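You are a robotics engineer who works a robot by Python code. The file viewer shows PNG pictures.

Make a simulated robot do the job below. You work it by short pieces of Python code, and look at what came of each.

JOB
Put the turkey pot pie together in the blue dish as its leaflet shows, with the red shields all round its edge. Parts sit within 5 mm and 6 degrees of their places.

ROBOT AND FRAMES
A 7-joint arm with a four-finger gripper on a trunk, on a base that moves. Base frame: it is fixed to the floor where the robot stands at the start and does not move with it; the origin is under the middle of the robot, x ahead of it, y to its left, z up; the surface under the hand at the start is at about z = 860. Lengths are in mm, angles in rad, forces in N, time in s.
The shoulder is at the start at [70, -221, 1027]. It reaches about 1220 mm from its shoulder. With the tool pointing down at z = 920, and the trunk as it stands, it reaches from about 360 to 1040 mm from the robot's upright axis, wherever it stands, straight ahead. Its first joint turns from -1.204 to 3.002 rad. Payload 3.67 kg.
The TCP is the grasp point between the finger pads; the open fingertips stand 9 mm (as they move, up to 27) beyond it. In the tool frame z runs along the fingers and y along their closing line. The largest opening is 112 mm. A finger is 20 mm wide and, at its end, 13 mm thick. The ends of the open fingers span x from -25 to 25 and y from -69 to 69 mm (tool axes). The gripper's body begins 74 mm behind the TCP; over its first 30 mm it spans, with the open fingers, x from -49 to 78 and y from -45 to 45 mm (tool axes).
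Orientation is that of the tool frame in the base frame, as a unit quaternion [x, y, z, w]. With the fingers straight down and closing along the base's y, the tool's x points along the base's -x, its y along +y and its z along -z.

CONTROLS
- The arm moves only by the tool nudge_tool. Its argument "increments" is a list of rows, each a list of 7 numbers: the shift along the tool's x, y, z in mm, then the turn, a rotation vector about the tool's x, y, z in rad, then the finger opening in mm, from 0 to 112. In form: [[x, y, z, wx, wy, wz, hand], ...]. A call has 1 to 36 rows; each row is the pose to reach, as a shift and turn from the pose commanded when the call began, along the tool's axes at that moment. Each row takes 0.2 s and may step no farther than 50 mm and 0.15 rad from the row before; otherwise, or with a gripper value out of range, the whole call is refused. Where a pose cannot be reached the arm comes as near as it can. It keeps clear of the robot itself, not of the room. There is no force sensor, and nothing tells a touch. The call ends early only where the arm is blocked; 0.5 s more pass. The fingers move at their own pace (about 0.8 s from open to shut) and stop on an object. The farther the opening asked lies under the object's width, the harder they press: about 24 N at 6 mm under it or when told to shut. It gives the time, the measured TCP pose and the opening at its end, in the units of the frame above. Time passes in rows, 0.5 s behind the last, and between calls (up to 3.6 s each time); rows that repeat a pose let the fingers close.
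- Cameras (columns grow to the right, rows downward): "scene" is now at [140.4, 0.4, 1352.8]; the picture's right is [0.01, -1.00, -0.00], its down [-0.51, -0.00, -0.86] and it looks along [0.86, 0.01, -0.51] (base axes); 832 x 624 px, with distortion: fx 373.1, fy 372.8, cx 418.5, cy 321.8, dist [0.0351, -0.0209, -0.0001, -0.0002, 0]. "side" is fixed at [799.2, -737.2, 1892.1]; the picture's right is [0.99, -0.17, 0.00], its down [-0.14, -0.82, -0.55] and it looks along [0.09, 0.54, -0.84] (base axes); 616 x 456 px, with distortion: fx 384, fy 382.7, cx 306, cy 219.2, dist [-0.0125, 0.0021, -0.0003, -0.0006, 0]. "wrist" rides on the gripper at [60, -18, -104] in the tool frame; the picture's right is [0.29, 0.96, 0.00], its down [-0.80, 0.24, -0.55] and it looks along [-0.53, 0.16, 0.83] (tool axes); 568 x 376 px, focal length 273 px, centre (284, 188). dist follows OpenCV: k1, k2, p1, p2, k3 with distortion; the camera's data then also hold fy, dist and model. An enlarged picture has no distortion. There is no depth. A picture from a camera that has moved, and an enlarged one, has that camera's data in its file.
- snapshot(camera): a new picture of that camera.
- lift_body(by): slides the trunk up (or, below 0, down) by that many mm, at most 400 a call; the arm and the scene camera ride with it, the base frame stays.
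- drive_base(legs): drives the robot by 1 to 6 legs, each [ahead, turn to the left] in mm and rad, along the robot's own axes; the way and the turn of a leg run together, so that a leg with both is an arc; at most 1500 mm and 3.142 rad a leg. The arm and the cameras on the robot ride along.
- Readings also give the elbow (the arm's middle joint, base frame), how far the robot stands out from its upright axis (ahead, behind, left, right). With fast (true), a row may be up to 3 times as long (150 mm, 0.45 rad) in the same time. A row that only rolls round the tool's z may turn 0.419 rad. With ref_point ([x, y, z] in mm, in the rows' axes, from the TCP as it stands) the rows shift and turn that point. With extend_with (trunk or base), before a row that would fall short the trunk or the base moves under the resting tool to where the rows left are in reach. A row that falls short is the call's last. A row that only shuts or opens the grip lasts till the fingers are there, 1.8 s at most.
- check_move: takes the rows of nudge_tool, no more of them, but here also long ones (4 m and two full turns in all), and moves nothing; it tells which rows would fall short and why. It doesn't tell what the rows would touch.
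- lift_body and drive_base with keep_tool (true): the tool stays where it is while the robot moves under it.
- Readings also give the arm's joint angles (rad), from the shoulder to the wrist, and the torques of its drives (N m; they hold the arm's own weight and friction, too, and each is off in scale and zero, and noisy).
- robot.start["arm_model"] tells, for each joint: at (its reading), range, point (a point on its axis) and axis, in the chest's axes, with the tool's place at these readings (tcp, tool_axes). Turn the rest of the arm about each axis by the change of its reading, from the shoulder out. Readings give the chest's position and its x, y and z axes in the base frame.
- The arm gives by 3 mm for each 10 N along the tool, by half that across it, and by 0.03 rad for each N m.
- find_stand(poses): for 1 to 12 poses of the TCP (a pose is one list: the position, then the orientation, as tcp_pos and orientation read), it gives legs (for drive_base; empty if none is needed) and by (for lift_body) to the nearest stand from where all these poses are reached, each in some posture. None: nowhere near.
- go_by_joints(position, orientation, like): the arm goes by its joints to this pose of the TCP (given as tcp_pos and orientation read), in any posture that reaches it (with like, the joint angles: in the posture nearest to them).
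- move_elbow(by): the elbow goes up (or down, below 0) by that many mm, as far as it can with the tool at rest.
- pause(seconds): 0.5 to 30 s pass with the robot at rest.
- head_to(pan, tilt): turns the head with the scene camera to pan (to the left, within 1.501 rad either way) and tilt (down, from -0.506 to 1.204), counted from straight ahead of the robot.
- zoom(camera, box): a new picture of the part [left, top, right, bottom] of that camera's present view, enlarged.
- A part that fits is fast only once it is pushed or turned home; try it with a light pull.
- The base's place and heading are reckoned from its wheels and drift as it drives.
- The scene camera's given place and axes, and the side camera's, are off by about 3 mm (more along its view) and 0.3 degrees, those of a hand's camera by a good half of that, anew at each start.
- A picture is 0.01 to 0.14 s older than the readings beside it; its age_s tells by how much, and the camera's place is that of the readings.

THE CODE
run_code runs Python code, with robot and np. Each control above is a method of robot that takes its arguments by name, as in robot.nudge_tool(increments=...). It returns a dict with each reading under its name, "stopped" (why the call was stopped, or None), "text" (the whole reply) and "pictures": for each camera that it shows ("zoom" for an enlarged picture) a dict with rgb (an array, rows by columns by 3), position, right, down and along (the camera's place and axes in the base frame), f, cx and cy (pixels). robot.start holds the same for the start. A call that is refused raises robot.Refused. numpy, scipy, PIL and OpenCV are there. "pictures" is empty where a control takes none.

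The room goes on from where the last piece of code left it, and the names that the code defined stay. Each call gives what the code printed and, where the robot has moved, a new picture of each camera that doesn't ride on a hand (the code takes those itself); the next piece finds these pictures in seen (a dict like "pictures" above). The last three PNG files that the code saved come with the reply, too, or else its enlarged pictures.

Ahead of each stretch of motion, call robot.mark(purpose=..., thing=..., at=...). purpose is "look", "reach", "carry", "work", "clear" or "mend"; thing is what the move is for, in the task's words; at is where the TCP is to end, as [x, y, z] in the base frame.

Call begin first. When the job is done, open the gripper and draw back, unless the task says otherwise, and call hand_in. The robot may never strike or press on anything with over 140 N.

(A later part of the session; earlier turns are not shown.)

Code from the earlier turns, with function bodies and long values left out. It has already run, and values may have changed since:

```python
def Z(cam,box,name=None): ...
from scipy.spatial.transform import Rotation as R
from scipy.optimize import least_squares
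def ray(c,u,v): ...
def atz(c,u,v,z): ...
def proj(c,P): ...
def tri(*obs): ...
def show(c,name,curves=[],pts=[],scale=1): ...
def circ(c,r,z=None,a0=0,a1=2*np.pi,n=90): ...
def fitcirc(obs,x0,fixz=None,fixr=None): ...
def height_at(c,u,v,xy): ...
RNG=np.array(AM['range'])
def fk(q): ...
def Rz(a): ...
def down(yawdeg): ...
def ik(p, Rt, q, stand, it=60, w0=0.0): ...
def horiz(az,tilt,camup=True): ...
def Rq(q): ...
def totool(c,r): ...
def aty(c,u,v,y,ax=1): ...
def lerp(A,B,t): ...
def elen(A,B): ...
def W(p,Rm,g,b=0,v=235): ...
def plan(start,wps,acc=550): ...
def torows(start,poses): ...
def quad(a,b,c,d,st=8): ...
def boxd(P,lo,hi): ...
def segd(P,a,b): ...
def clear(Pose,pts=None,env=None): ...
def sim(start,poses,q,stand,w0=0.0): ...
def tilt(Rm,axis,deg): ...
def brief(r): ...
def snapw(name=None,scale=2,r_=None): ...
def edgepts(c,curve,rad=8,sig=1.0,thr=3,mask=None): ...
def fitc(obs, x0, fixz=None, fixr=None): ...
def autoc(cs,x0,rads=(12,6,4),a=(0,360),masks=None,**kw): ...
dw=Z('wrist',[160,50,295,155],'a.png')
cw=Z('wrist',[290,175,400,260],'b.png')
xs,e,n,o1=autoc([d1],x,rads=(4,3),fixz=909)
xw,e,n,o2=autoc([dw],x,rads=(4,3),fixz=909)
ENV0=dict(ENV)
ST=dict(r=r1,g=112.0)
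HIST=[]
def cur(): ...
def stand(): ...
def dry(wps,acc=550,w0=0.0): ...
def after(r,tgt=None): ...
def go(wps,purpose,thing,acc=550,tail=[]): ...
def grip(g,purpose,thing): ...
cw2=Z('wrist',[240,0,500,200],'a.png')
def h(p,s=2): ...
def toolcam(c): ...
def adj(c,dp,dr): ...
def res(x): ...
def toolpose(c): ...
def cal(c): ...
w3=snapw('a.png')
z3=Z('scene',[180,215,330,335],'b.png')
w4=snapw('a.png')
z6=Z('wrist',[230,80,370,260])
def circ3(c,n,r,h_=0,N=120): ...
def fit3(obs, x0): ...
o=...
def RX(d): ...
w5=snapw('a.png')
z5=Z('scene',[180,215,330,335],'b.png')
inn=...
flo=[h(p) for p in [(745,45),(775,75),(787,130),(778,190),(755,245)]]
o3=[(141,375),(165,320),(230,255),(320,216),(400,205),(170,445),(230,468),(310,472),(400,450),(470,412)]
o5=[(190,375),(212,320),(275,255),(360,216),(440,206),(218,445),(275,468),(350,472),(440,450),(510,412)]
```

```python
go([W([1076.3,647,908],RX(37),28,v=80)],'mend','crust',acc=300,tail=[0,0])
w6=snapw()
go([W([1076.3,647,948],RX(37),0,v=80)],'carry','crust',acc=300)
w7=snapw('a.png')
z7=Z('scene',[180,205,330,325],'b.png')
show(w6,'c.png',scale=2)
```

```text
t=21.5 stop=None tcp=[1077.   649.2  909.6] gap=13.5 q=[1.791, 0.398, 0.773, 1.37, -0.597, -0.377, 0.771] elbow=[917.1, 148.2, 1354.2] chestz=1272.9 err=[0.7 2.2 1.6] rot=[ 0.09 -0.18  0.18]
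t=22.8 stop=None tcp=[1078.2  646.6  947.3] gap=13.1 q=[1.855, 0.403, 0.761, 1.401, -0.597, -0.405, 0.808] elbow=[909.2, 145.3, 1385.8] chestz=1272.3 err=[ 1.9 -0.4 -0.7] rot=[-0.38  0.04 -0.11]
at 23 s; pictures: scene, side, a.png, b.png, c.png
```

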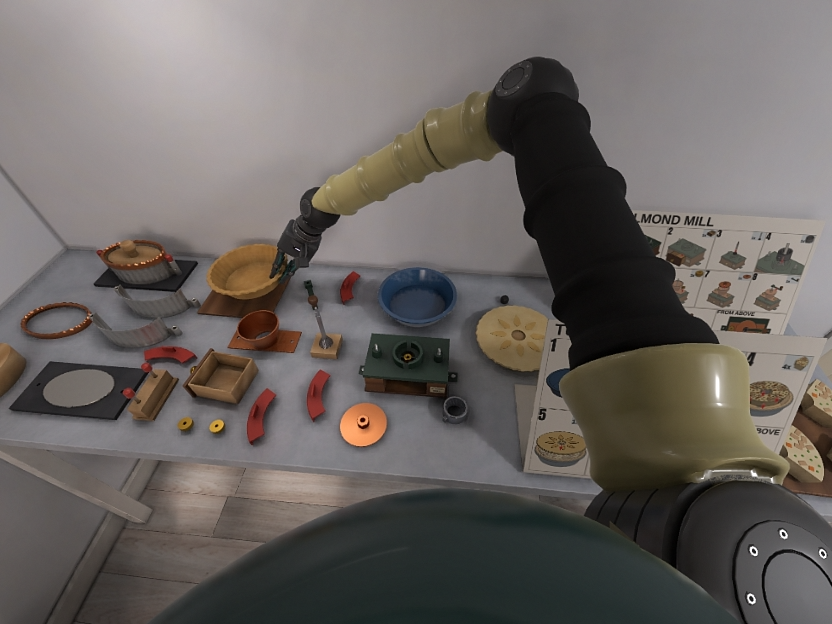

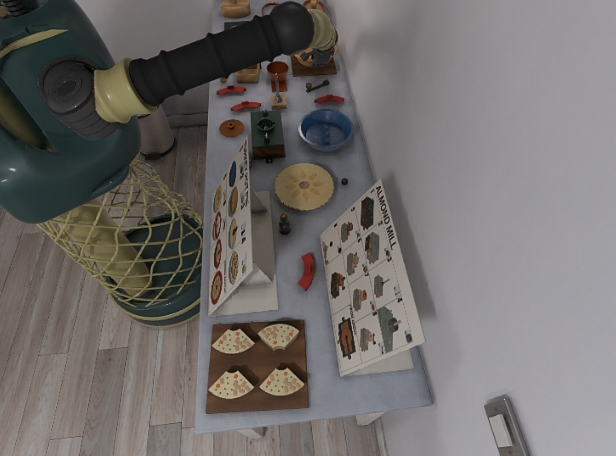

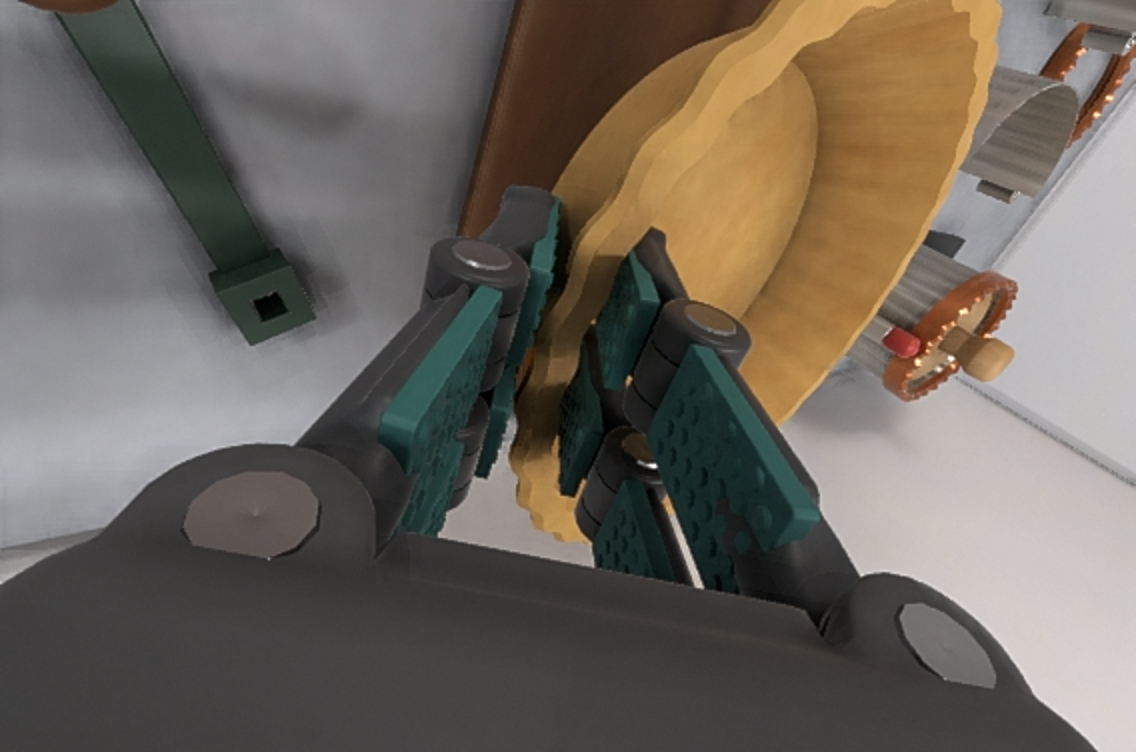

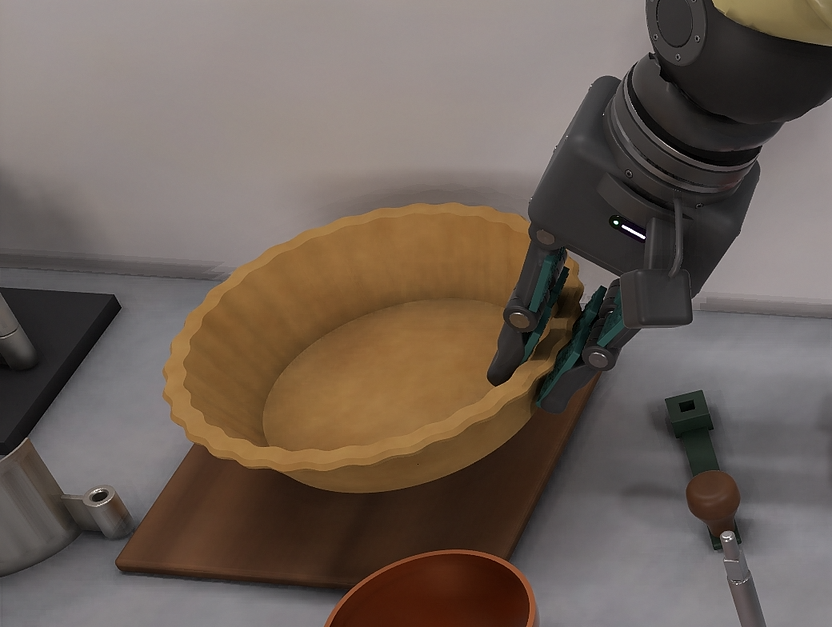

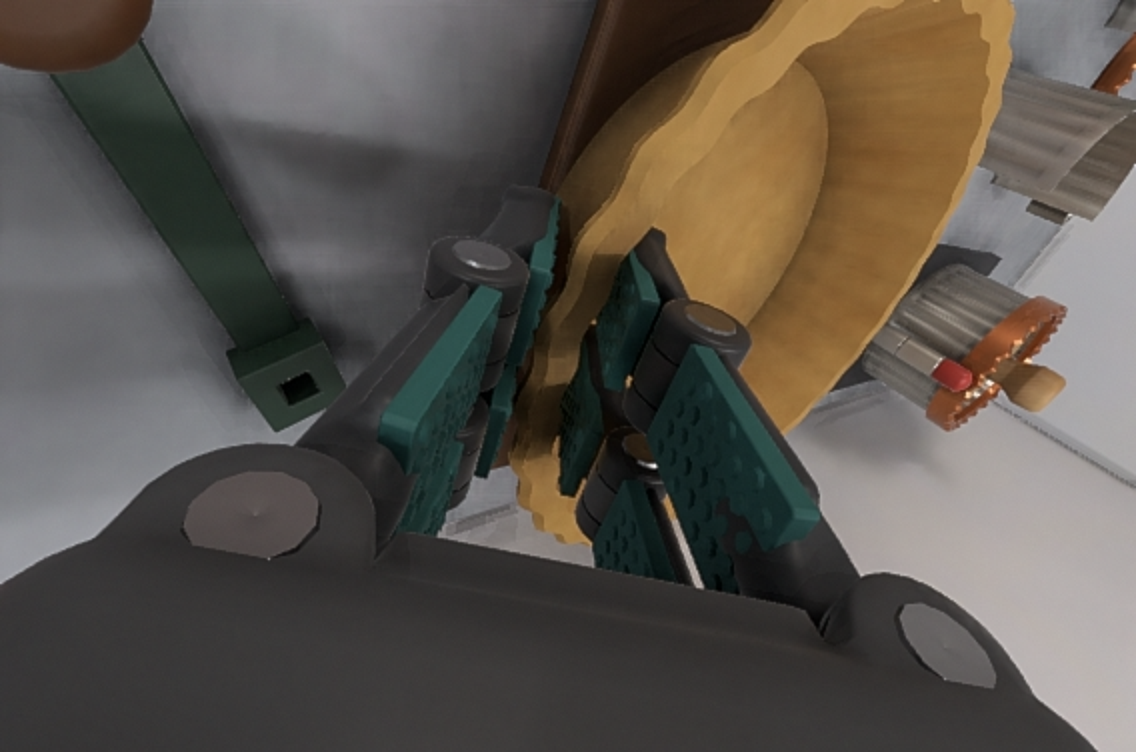

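```python
wp=[W([1077,640,1000],RX(37),0,50,v=150),W([1053,213,1000],RX(36),0,40,v=200),W([1053,213,972],RX(35),0,v=100)]
dry(wp,acc=350)
go(wp,'carry','crust',acc=350)
w8=snapw('a.png')
z8=Z('scene',[350,225,500,345],'b.png')
z9=Z('side',[275,80,375,165],'c.png')
```

```text
[ 2.28  1.15  0.42  1.86 -0.83 -0.59  0.57] {'n': 15, 'err': np.float64(0.0), 'clear': (57, 'wall', 'wrist', 0), 'margin': array([0.67, 0.81, 1.8 , 0.65, 2.03, 1.41, 2.18]), 'dq': np.float64(0.07), 'elbow': array([ 796., -243., 1393.])}
every row is in reach
t=26.8 stop=None tcp=[1050.6  214.4  970.9] gap=13.1 q=[2.265, 1.155, 0.429, 1.861, -0.829, -0.588, 0.571] elbow=[794.4, -242.6, 1391.8] chestz=1274.9 err=[-2.4  1.4 -1.1] rot=[ 0.38  0.4  -0.12]
at 27 s; pictures: scene, side, a.png, b.png, c.png
```

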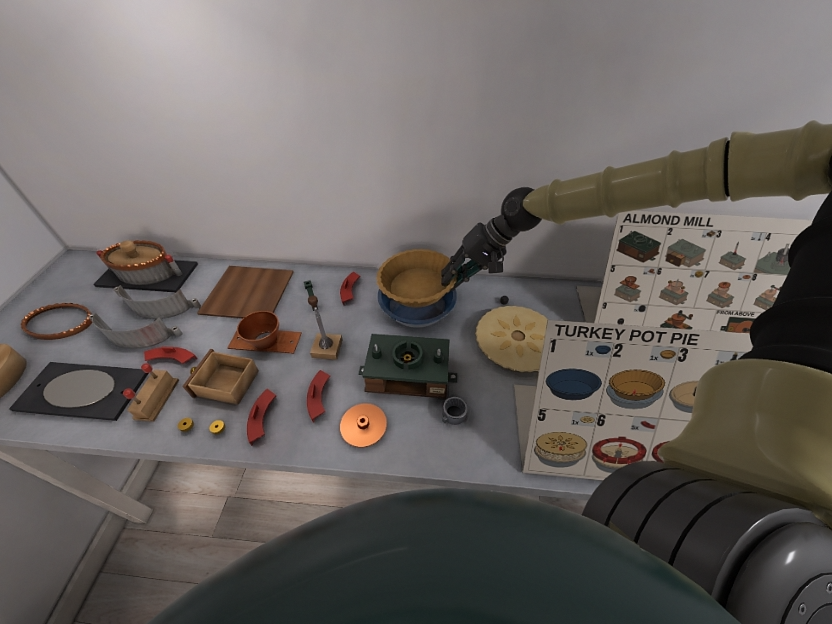

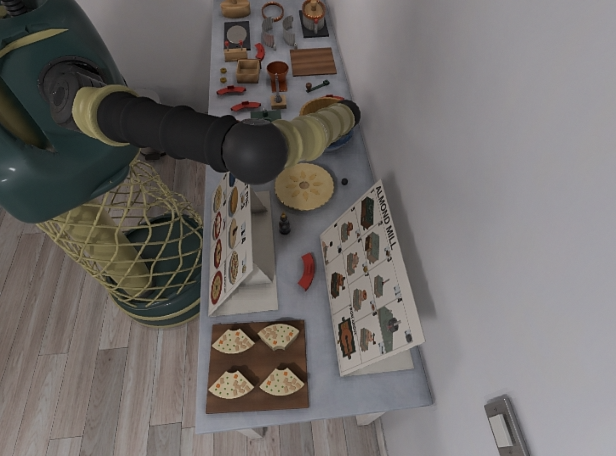

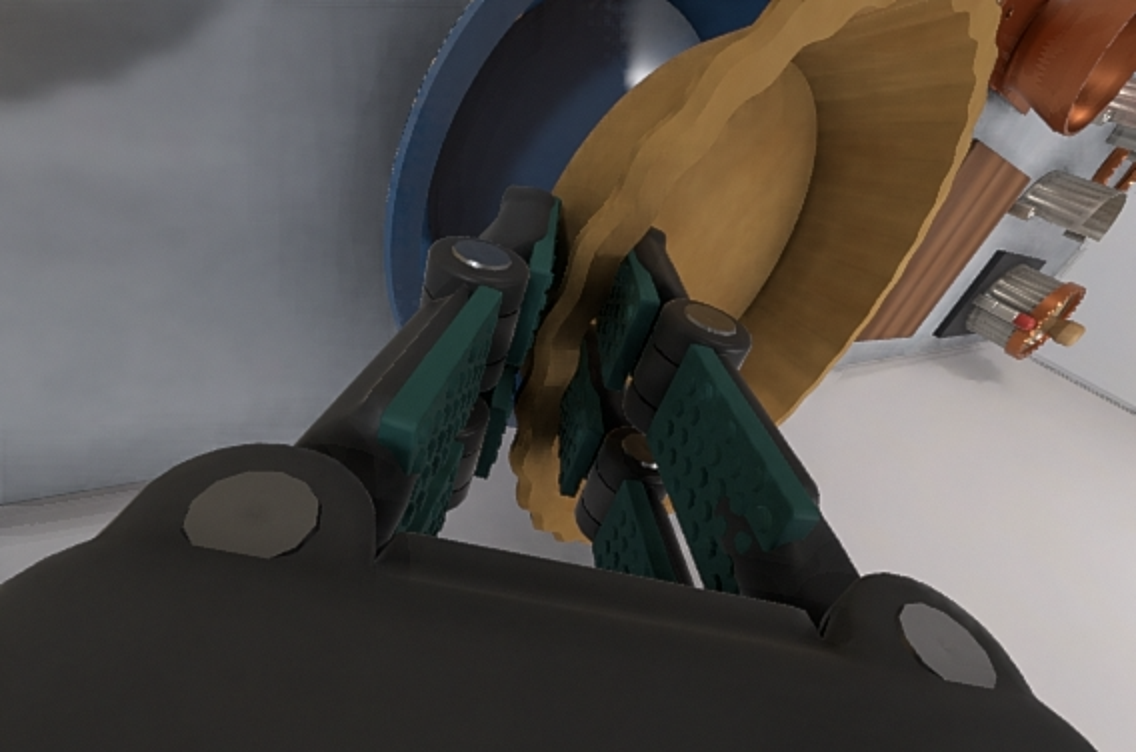

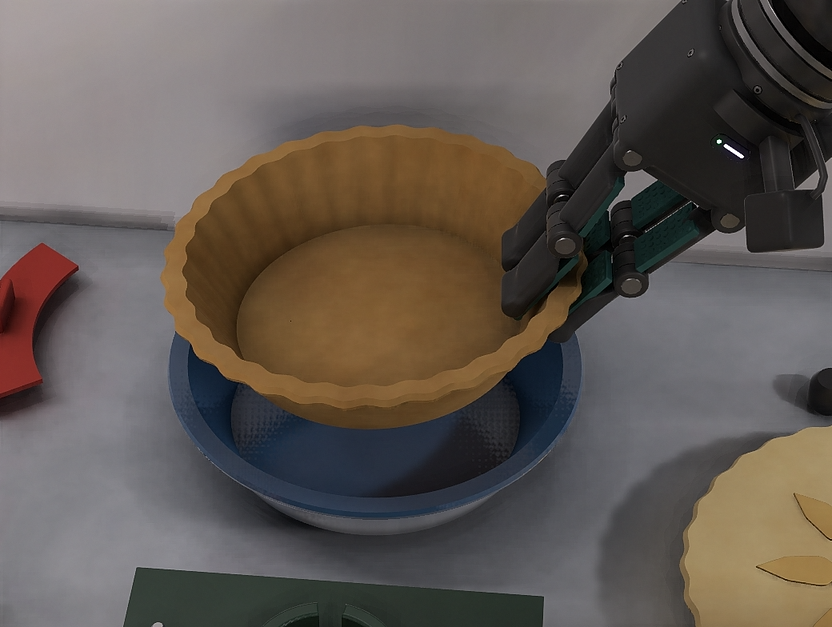

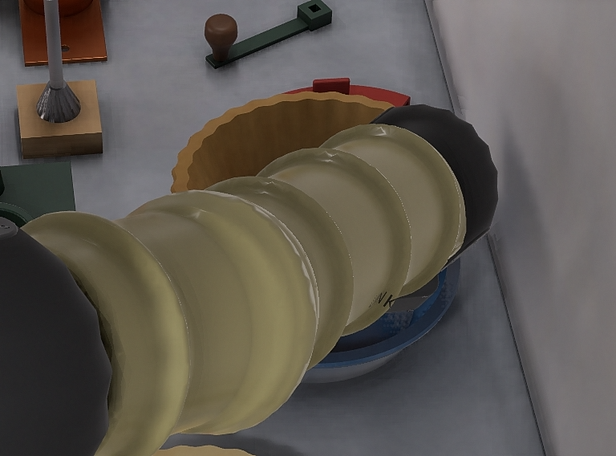

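```python
zw=Z('wrist',[170,0,390,200]);
man=[h(p) for p in [(535,5),(495,45),(465,95),(440,150),(428,200),(430,235)]]
print('dish wrist',fitc([(cal(w8),man)],[1053,300,907,91.3],fixz=907,fixr=91.3))
x,e,n,ob=autoc([cal(zw)],[1053,300,907,91.3],rads=(8,4),a=(200,275),fixz=907,fixr=91.3);print(x,e,n)
print('two wrist views',fitc(ob+[(cal(dw),o2[0][1])],[1053,300,907,91.3]))
print('w1 only cal',fitc([(cal(dw),o2[0][1])],[1053,300,907,91.3],fixr=91.3))
o=[(cal(w8),[h(p) for p in [(998,20),(990,90),(970,150),(935,220),(895,285),(850,345),(805,400),(770,20),(720,70),(670,130),(625,195),(580,255),(525,440),(530,500)]],98,0),(cal(w8),[h(p) for p in [(800,62),(817,120),(808,185),(785,250),(750,305)]],69,-42)]
print('crust wrist',fit3(o,[1051,300,976,0.02,0.01]))
o=[(z8,[(165,280),(190,212),(250,160),(320,135),(390,125),(460,135),(520,162),(585,270),(555,320),(490,368),(420,390),(350,396),(270,385),(205,345)],98,0),(z8,[(237,315),(260,265),(320,233),(385,224),(450,232),(500,258)],69,-42)]
print('crust scene',fit3(o,[1045,300,976,0.02,0.01]))
print('dish scene',fitc(o1,[1044,300,907,91.3],fixz=907),fitc(o1,[1044,300,907,91.3],fixr=91.3))
```

```text
dish wrist (array([1047.59,  301.05,  907.  ,   91.3 ]), 0.3, 6)
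[1048.53  300.57  907.     91.3 ] 0.04 68
two wrist views (array([1052.67,  300.38,  906.64,   92.07]), 0.18, 188)
w1 only cal (array([1050.94,  300.06,  911.49,   91.3 ]), 0.1, 120)
crust wrist (array([1051.7 ,  306.48,  967.55,   -0.06,    0.01]), array([-3.26,  0.73]), np.float64(0.5943341608699024))
crust scene (array([1061.55,  299.49,  960.91,   -0.05,    0.01]), array([-3.06,  0.73]), np.float64(1.3323226904271397))
dish scene (array([1044.92,  298.49,  907.  ,   91.27]), 0.12, 117) (array([1045.17,  298.5 ,  906.75,   91.3 ]), 0.12, 117)
at 27 s; pictures: 080_zoom.png
```

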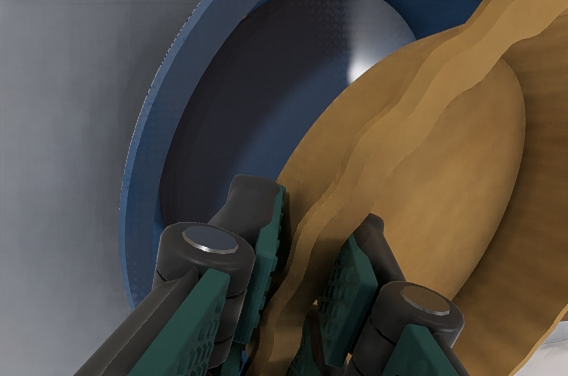

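```python
go([W([1050,215,942.5],RX(28.6),0,v=60)],'carry','crust',acc=250,tail=[0])
w9=snapw('a.png');z9=Z('scene',[350,235,500,355],'b.png')
```

```text
t=27.9 stop=None tcp=[1051.2  215.5  941.6] gap=13.1 q=[2.253, 1.052, 0.367, 1.854, -0.895, -0.553, 0.66] elbow=[818.8, -206.7, 1418.5] chestz=1274.4 err=[ 1.2  0.5 -0.9] rot=[-0.22  0.03 -0.11]
at 28 s; pictures: scene, side, a.png, b.png
```

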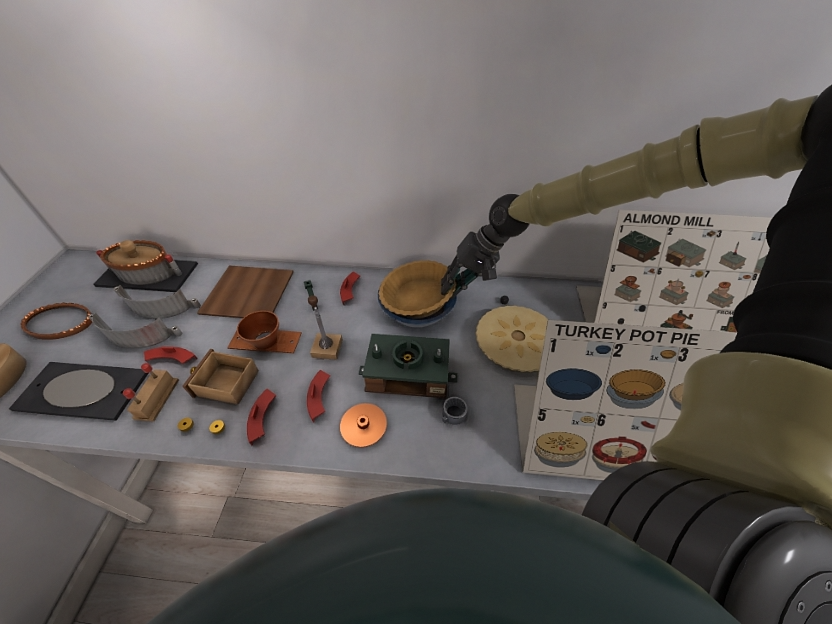

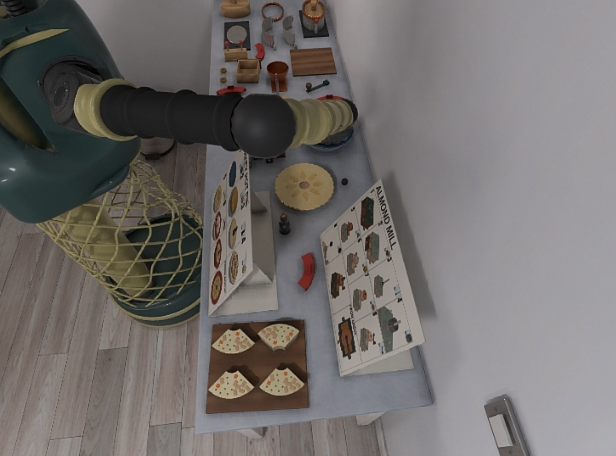

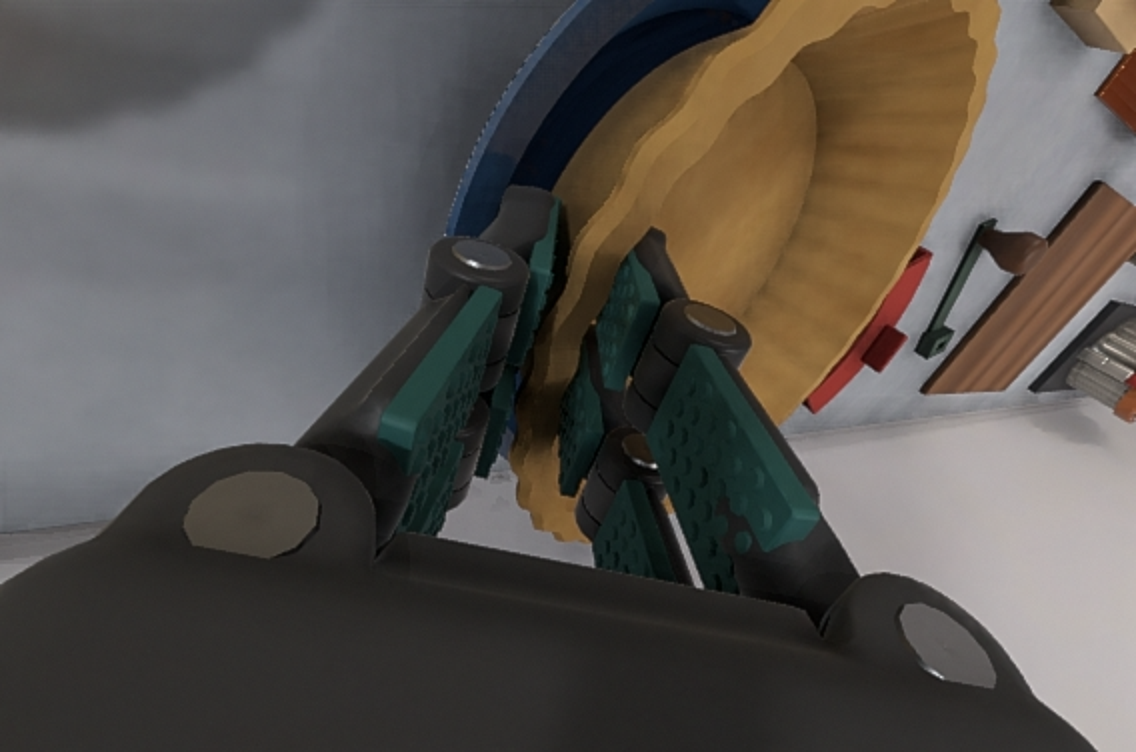

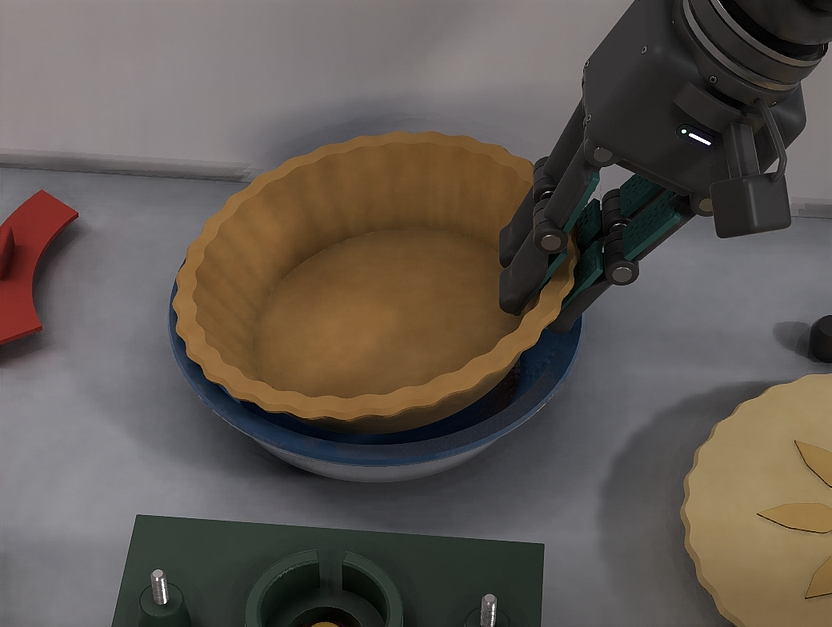

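```python
st=cur();p=st[0];Rm=st[1]
ps=[(p+[0,0,0.5],Rm,19),(p+[0,-3,1.5],Rm,22),(p+[0,-7,2.5],Rm,25),(p+[0,-11,3.5],Rm,28),(p+[0,-15,4.5],Rm,31),(p+[0,-19,7],Rm,34)]
ps+=plan(ps[-1],[W(p+[0,-40,50],Rm,45,v=150)])
robot.mark(purpose='clear',thing='crust',at=[float(x) for x in ps[-1][0]])
r=robot.nudge_tool(increments=torows(st,ps));ST['g']=45;after(r,ps[-1])
w10=snapw('a.png');z10=Z('scene',[350,235,500,355],'b.png')
```

```text
t=30.6 stop=None tcp=[1050.3  173.6  992.3] gap=44.6 q=[2.428, 1.148, 0.305, 1.88, -0.937, -0.689, 0.668] elbow=[777.2, -253.7, 1419.8] chestz=1273.1 err=[-0.9 -1.9  0.7] rot=[-0.14 -0.11 -0.03]
at 31 s; pictures: scene, side, a.png, b.png
```

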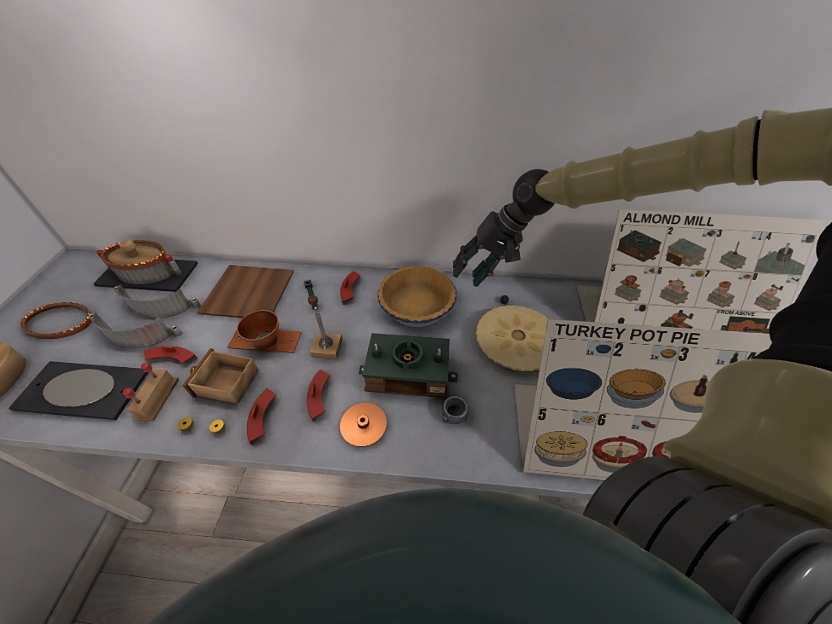

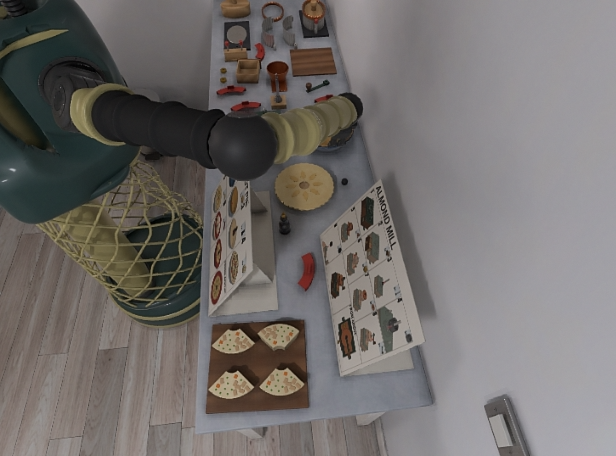

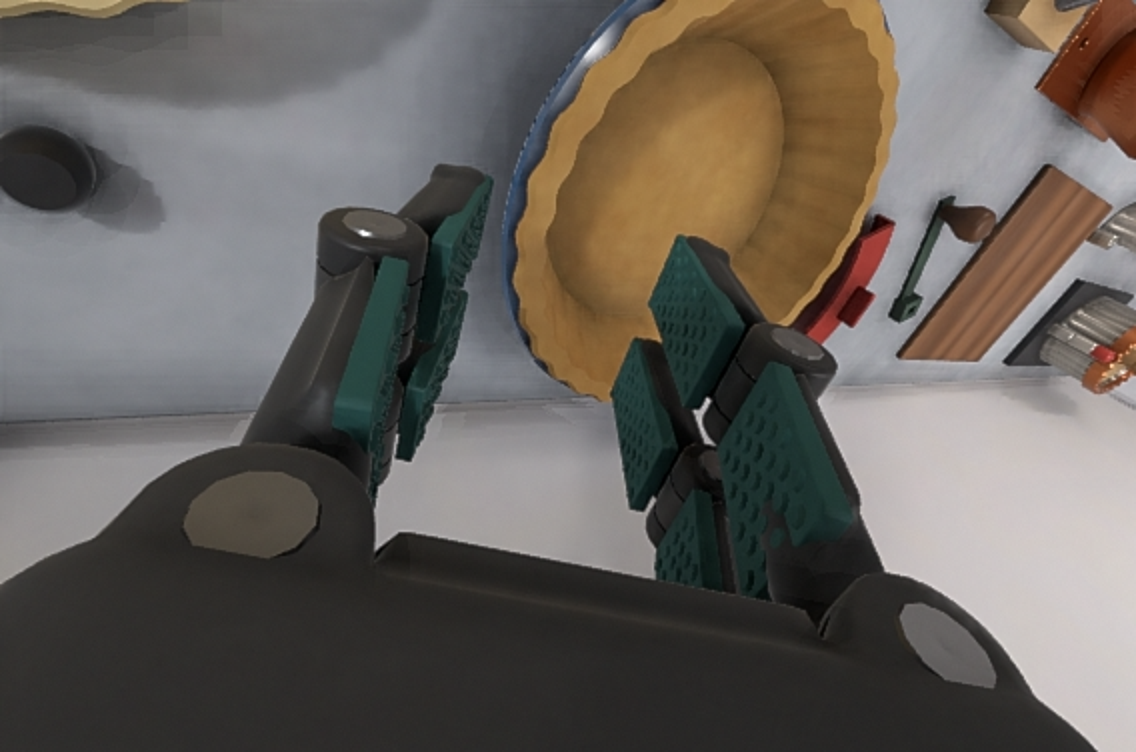

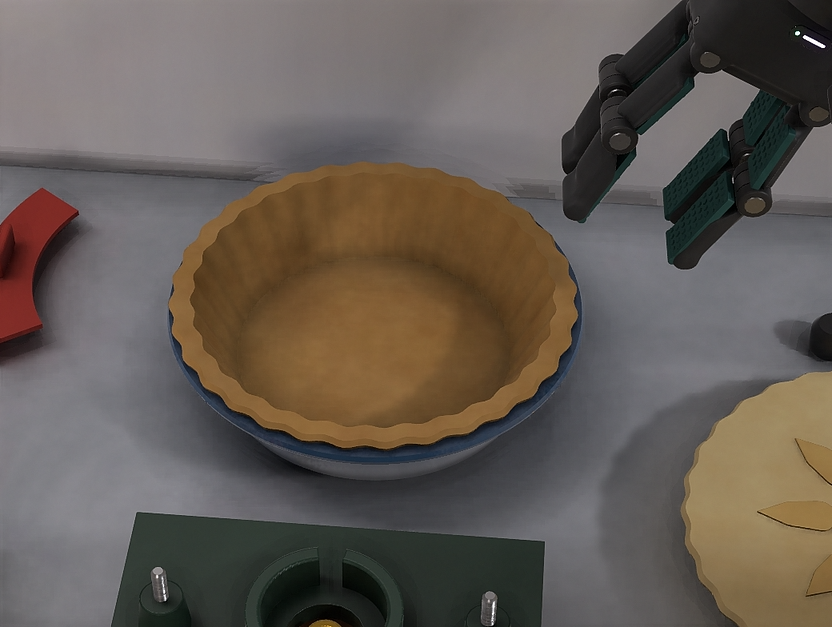

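```python
zc=Z('wrist',[235,0,465,210])
x,e,n,obf=autoc([cal(zc)],[1050,301,868,69],rads=(8,4,3),a=(20,200),fixr=69);print('floor',x,e,n)
x,e,n,obi=autoc([cal(zc)],[1050,301,911,87.3],rads=(8,5,4),a=(-90,200),fixr=87.3);print('inner',x,e,n)
show(cal(zc),'a.png',[circ(x[:3],x[3])],scale=2)
x,e,n,_=autoc([z10],[1044,298.5,911,87.3],rads=(8,5,4),fixr=87.3);print('scene inner',x,e,n)
def simseq(seq,q=None,st=None,vb=True):
    q=np.array(ST['r']['joint angles']) if q is None else q;st=st or cur();out=[]
    for n,w in seq:
        ps=plan(st,w);q,info=sim(st,ps,q,stand(),0.0);st=ps[-1];out.append(info)
        if vb:print(n,q,'n',info['n'],'err',info['err'],info['clear'],'mar',info['margin'].min(),int(info['margin'].argmin())+1,'dq',info['dq'],info['elbow'])
    return q,st,out
B=np.array([850.5,-85])
for yaw in(90,-90):
    print(yaw)
    simseq([('pre',[W([930,40,1060],down(yaw*0.7),55,80),W([*B,1020],down(yaw),60)]),('bird',[W([*B,900],down(yaw),56)]),
      ('dish',[W([*B,1020],down(yaw),30,60),W([1050,301,1020],down(yaw),30,60),W([1050,301,910],down(yaw),30)])])
```

```text
floor [1049.95  300.77  870.65   69.  ] 0.21 88
inner [1049.71  301.6   911.28   87.3 ] 0.5 77
scene inner [1042.73  299.32  916.41   87.3 ] 0.46 109
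90
pre [ 2.97  0.64 -0.71  2.3  -0.93 -0.43 -1.07] n 14 err 55.3 (39, 'leaf', 'body', 13) mar 0.0 1 dq 0.26 [ 646. -164. 1666.]
bird [ 2.59  0.66 -0.64  2.25 -1.04 -0.12 -0.92] n 5 err 0.0 (15, 'leaf', 'fing', 4) mar 0.03 1 dq 0.13 [ 771. -106. 1596.]
dish [ 2.2   0.37  0.13  1.76 -0.68 -0.53 -0.7 ] n 15 err 0.1 (22, 'leaf', 'fing', 0) mar 0.06 1 dq 0.14 [ 859.  111. 1530.]
-90
pre [ 2.97  0.63 -0.71  2.3  -0.91 -0.43  2.06] n 14 err 4.3 (34, 'leaf', 'cam', 13) mar 0.0 1 dq 0.18 [ 645. -161. 1669.]
bird [ 2.58  0.65 -0.64  2.25 -1.02 -0.12  2.2 ] n 5 err 0.0 (15, 'leaf', 'fing', 4) mar 0.03 1 dq 0.13 [ 772. -104. 1596.]
dish [ 2.2   0.36  0.13  1.76 -0.66 -0.53  2.42] n 15 err 0.1 (22, 'leaf', 'fing', 0) mar 0.06 1 dq 0.13 [ 858.  115. 1532.]
at 31 s; pictures: a.png
```

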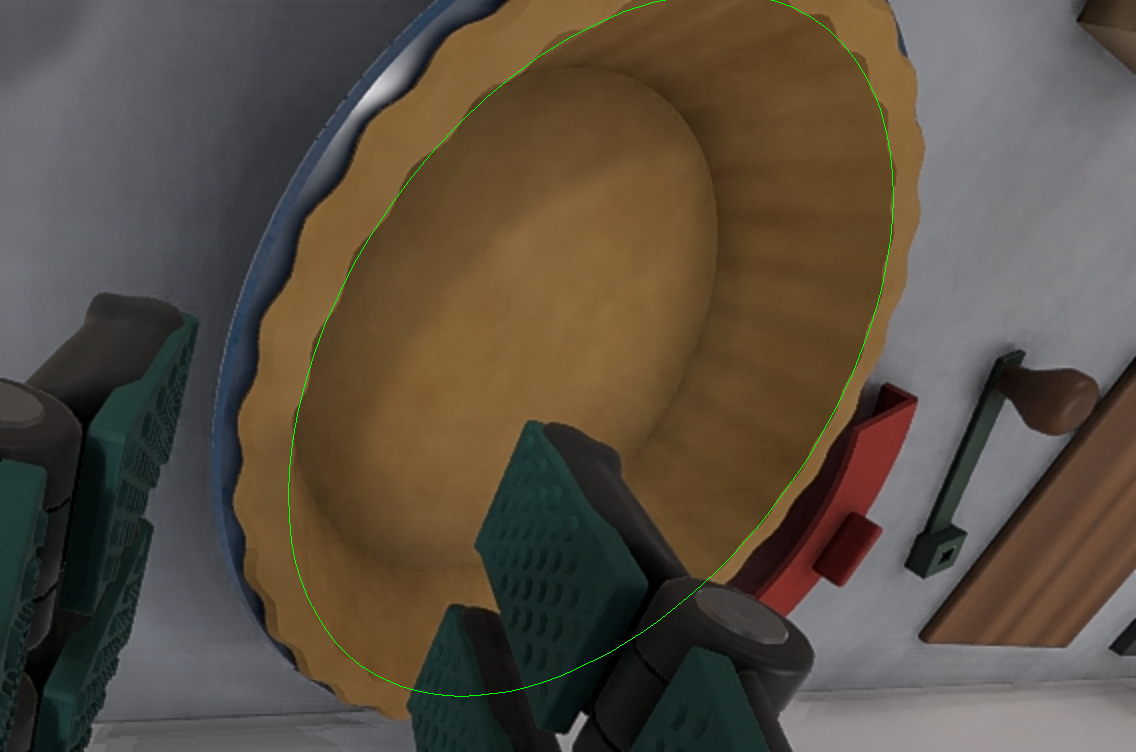

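```python
def ik(p,Rt,q,stand,it=60,w0=0.0):
    C=Rz(stand[2]);p=C.T@(np.array(p,float)-[stand[0],stand[1],stand[3]]);Rt=C.T@Rt
    q=np.array(q,float)
    for _ in range(it):
        P,Rm,pts,axs=fk(q)
        e=np.r_[(p-P)/500,R.from_matrix(Rt@Rm.T).as_rotvec()]
        if np.linalg.norm(e)<1e-4 and w0==0:break
        J=np.r_[np.cross(axs,P-pts).T/500,axs.T]
        n=np.linalg.norm(e);e=e*min(1,0.1/max(n,1e-9));m=np.ones(7)
        for k in range(3):
            Jm=J*m;Jp=Jm.T@np.linalg.inv(Jm@Jm.T+1e-5*np.eye(6));d=Jp@e
            if w0:u=(q-RNG.mean(1))/(np.ptp(RNG,axis=1)/2);d=d-w0*m*((np.eye(7)-Jp@Jm)@(u**5))
            bad=((q>=RNG[:,1]-1e-6)&(d>0))|((q<=RNG[:,0]+1e-6)&(d<0))
            if not bad.any():break
            m[bad]=0
        q=np.clip(q+d,RNG[:,0],RNG[:,1])
    P,Rm,pts,axs=fk(q)
    return q,np.linalg.norm(p-P)+500*np.linalg.norm(R.from_matrix(Rt@Rm.T).as_rotvec()),pts@C.T+[stand[0],stand[1],stand[3]]
def toR(P):
    P=np.array(P,float);a=0.019;d=P-[1047,286,0]
    return P+np.stack([3-a*d[...,1],14.5+a*d[...,0],0*d[...,0]],-1)
ENV={k:toR(v) for k,v in ENV0.items()}
ENV['leaf']=toR(np.r_[quad((622,74,865),(595,-343,865),(745,-355,1124),(771,62,1124)),quad((797,-17,863),(630,-5,863),(727,-12,1060),(728,-12,1060)),quad((788,-270,863),(610,-260,863),(712,-265,1060),(713,-265,1060))])
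wp=[W([950,60,1010],down(60),55,80),W([*B,1000],down(88),60)]
q,st,_=simseq([('pre',wp),('bird',[W([*B,900],down(88),56)]),('dish',[W([*B,1000],down(88),30,60),W([1050,301,1000],down(88),30,60),W([1050,301,910],down(88),30)])])
dry(wp)
DC=np.array([1049.8,301.2])
for y0,y1 in [(40,88),(40,178),(40,-2),(130,88),(130,178),(-50,-2),(-50,88),(-140,-92),(-140,-2)]:
    print('yaws',y0,y1)
    a=88
    simseq([(' to',[W([1050,301,1020],down(a),90,50),W([905,-40,1020],down(a*.6+y0*.4),90,150),W([880,-480,1020],down(a*.2+y0*.8),90,130),W([680,-510,1000],down(y0),90,50),W([680,-510,915],down(y0),90)]),
      (' back',[W([680,-510,1020],down(y0),70,50),W([880,-480,1020],down(y0*.8+y1*.2),70,130),W([905,-40,1020],down(y0*.4+y1*.6),70,150),W([1050,301,1020],down(y1),70,50),W([1050,301,940],down(y1),70)])],q,st)
```

```text
pre [ 2.97  0.69 -0.7   2.3  -1.05 -0.43 -0.93] n 14 err 0.0 (33, 'leaf', 'body', 13) mar 0.0 1 dq 0.26 [ 653. -183. 1649.]
bird [ 2.62  0.69 -0.63  2.25 -1.2  -0.16 -0.75] n 4 err 0.1 (19, 'leaf', 'wrist', 3) mar 0.05 1 dq 0.13 [ 763. -125. 1593.]
dish [ 2.19  0.43  0.19  1.76 -0.79 -0.57 -0.59] n 15 err 0.1 (20, 'leaf', 'wrist', 0) mar 0.06 1 dq 0.13 [ 865.   87. 1521.]
[ 2.97  0.69 -0.7   2.3  -1.05 -0.43 -0.93] {'n': 14, 'err': np.float64(0.0), 'clear': (33, 'leaf', 'body', 13), 'margin': array([0.  , 1.09, 1.86, 0.21, 1.46, 0.91, 2.07]), 'dq': np.float64(0.26), 'elbow': array([ 653., -183., 1649.])}
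every row is in reach
yaws 40 88
 to [ 2.97  0.91 -1.59  1.84  0.46 -0.43 -2.22] n 27 err 0.0 (55, 'alm', 'fing', 12) mar 0.0 1 dq 0.17 [ 653. -280. 1558.]
 back [ 2.21 -0.09 -0.29  1.77  0.57 -0.54 -1.66] n 26 err 0.0 (63, 'alm', 'fing', 13) mar 0.0 1 dq 0.08 [ 776.  315. 1557.]
yaws 40 178
 to [ 2.97  0.91 -1.59  1.84  0.46 -0.43 -2.22] n 27 err 0.0 (55, 'alm', 'fing', 12) mar 0.0 1 dq 0.17 [ 653. -280. 1558.]
 back [ 2.26  0.16 -0.06  1.77 -0.11 -0.48 -2.68] n 26 err 0.0 (37, 'wall', 'cam', 24) mar 0.0 1 dq 0.09 [ 817.  201. 1571.]
yaws 40 -2
 to [ 2.97  0.91 -1.59  1.84  0.46 -0.43 -2.22] n 27 err 0.0 (55, 'alm', 'fing', 12) mar 0.0 1 dq 0.17 [ 653. -280. 1558.]
 back [ 2.11 -0.33 -0.55  1.77  1.04 -0.75 -0.41] n 26 err 0.0 (36, 'leaf', 'cam', 11) mar 0.0 1 dq 0.12 [ 730.  420. 1501.]
yaws 130 88
 to [ 2.97  0.91 -1.43  1.88 -0.25 -0.31 -3.  ] n 27 err 136.7 (47, 'leaf', 'fore', 26) mar 0.0 1 dq 0.24 [ 658. -277. 1557.]
 back [ 2.2  -0.13 -0.33  1.77  0.66 -0.57 -1.73] n 26 err 139.4 (48, 'leaf', 'fore', 0) mar 0.0 1 dq 0.09 [ 769.  333. 1551.]
yaws 130 178
 to [ 2.97  0.91 -1.43  1.88 -0.25 -0.31 -3.  ] n 27 err 136.7 (47, 'leaf', 'fore', 26) mar 0.0 1 dq 0.24 [ 658. -277. 1557.]
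 back [ 2.26  0.18 -0.05  1.77 -0.15 -0.48 -2.65] n 26 err 143.7 (37, 'wall', 'cam', 24) mar 0.0 1 dq 0.09 [ 819.  194. 1570.]
yaws -50 -2
 to [ 2.97  0.91 -1.59  1.84  0.46 -0.43 -0.65] n 27 err 0.0 (29, 'leaf', 'cam', 17) mar 0.0 1 dq 0.12 [ 653. -280. 1558.]
 back [ 2.21 -0.09 -0.29  1.77  0.57 -0.54 -0.09] n 26 err 0.0 (19, 'leaf', 'cam', 8) mar 0.0 1 dq 0.08 [ 776.  315. 1557.]
yaws -50 88
 to [ 2.97  0.91 -1.59  1.84  0.46 -0.43 -0.65] n 27 err 0.0 (29, 'leaf', 'cam', 17) mar 0.0 1 dq 0.12 [ 653. -280. 1558.]
 back [ 2.26  0.16 -0.06  1.77 -0.11 -0.48 -1.11] n 26 err 0.0 (29, 'leaf', 'cam', 8) mar 0.0 1 dq 0.09 [ 817.  201. 1571.]
yaws -140 -92
 to [ 2.97  0.91 -1.59  1.84  0.46 -0.43  0.92] n 34 err 0.0 (21, 'leaf', 'cam', 17) mar 0.0 1 dq 0.1 [ 653. -280. 1558.]
 back [ 2.21 -0.09 -0.29  1.77  0.57 -0.54  1.48] n 26 err 0.0 (56, 'leaf', 'cam', 3) mar 0.0 1 dq 0.08 [ 776.  315. 1557.]
yaws -140 -2
 to [ 2.97  0.91 -1.59  1.84  0.46 -0.43  0.92] n 34 err 0.0 (21, 'leaf', 'cam', 17) mar 0.0 1 dq 0.1 [ 653. -280. 1558.]
 back [ 2.26  0.16 -0.06  1.77 -0.11 -0.48  0.46] n 26 err 0.0 (46, 'leaf', 'cam', 14) mar 0.0 1 dq 0.09 [ 817.  201. 1571.]
at 31 s; pictures: scene, side
```

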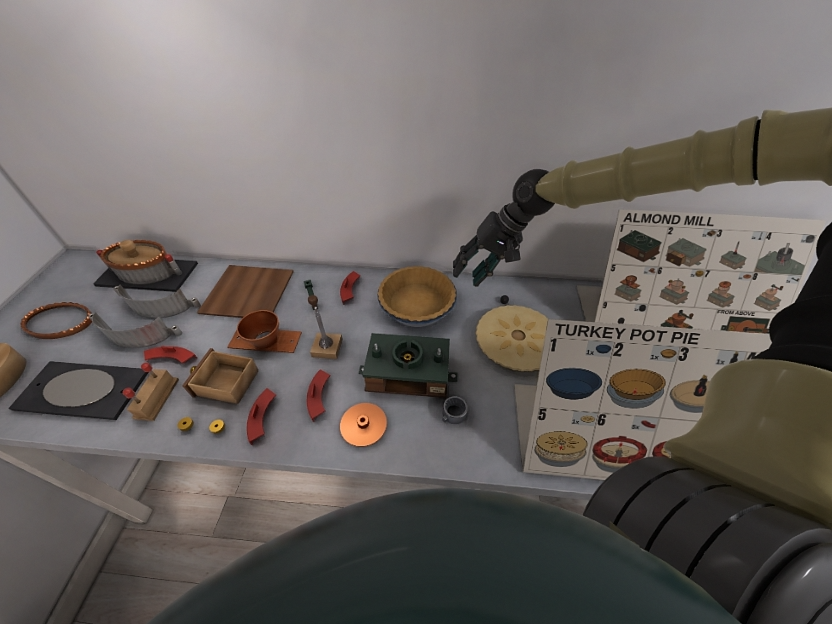

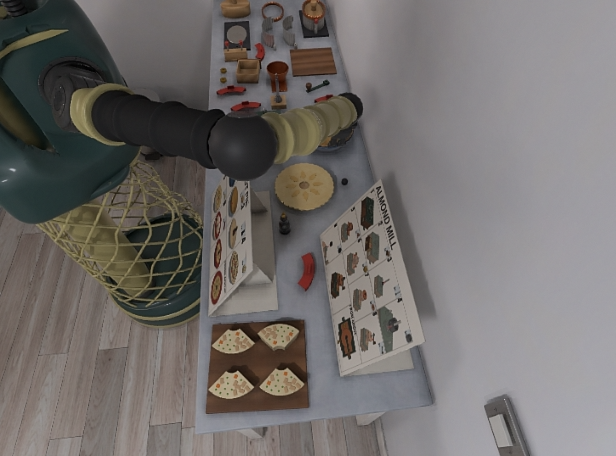

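```python
wp=[W([950,60,1010],down(60),55,80),W([852,-85,1000],down(88),60)]
go(wp,'reach','pie bird')
w11=snapw('a.png')
```

```text
t=34.1 stop=None tcp=[851.1 -84.9 997.1] gap=59.2 q=[2.962, 0.691, -0.707, 2.299, -1.052, -0.421, -0.93] elbow=[654.4, -183.5, 1649.9] chestz=1275.0 err=[-0.9  0.1 -2.9] rot=[ 0.24 -0.25  0.06]
at 34 s; pictures: scene, side, a.png
```

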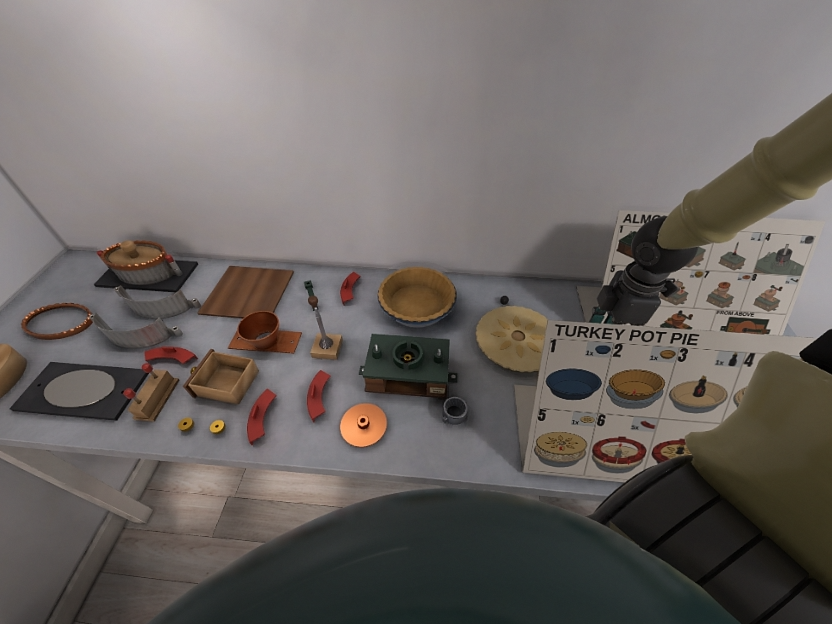

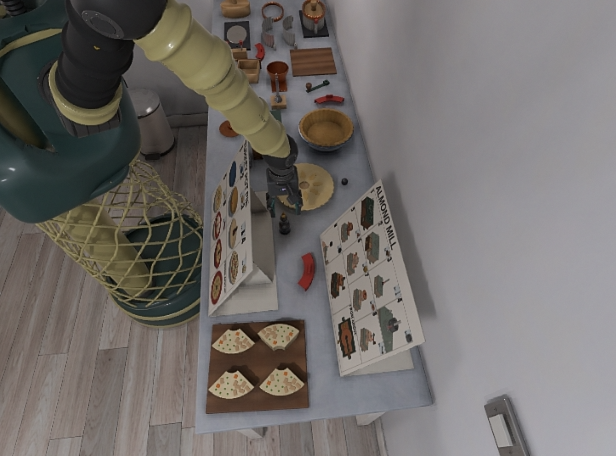

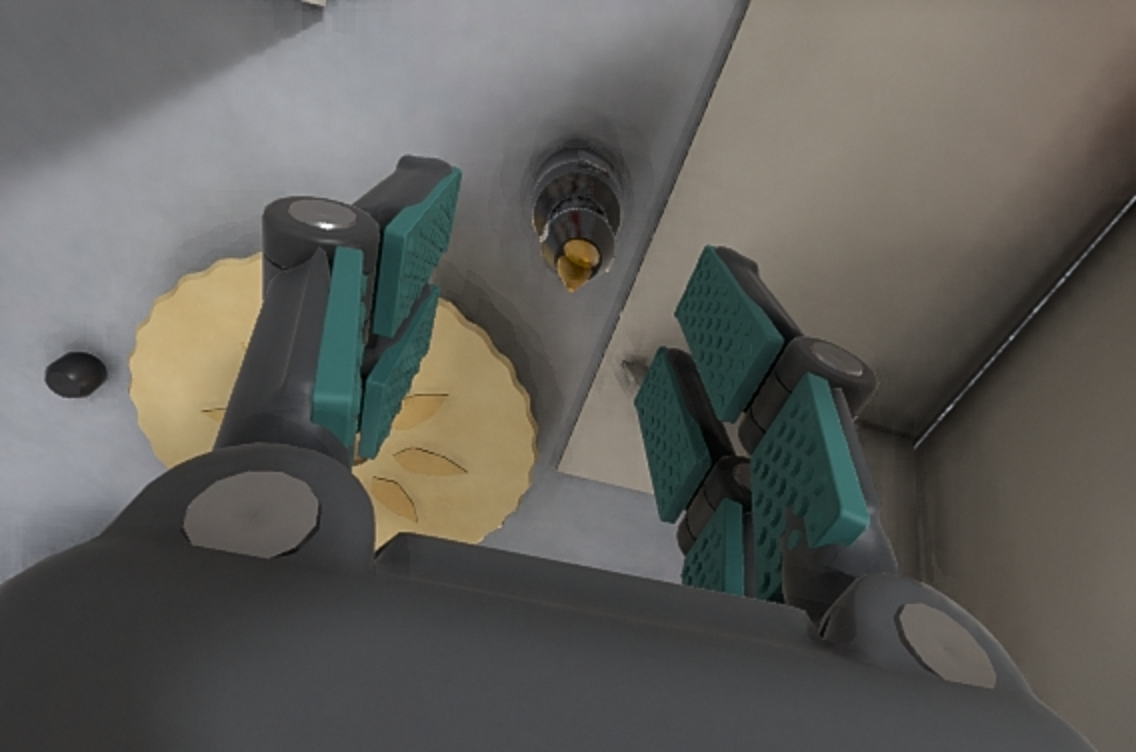

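```python
bz=Z('wrist',[240,60,340,155]);show(bz,'a.png',scale=2)
lz=Z('wrist',[50,110,290,290]);show(lz,'b.png',scale=2)
gz=Z('side',[250,140,330,240],'c.png')
```

```text
at 34 s; pictures: a.png, b.png, c.png
```

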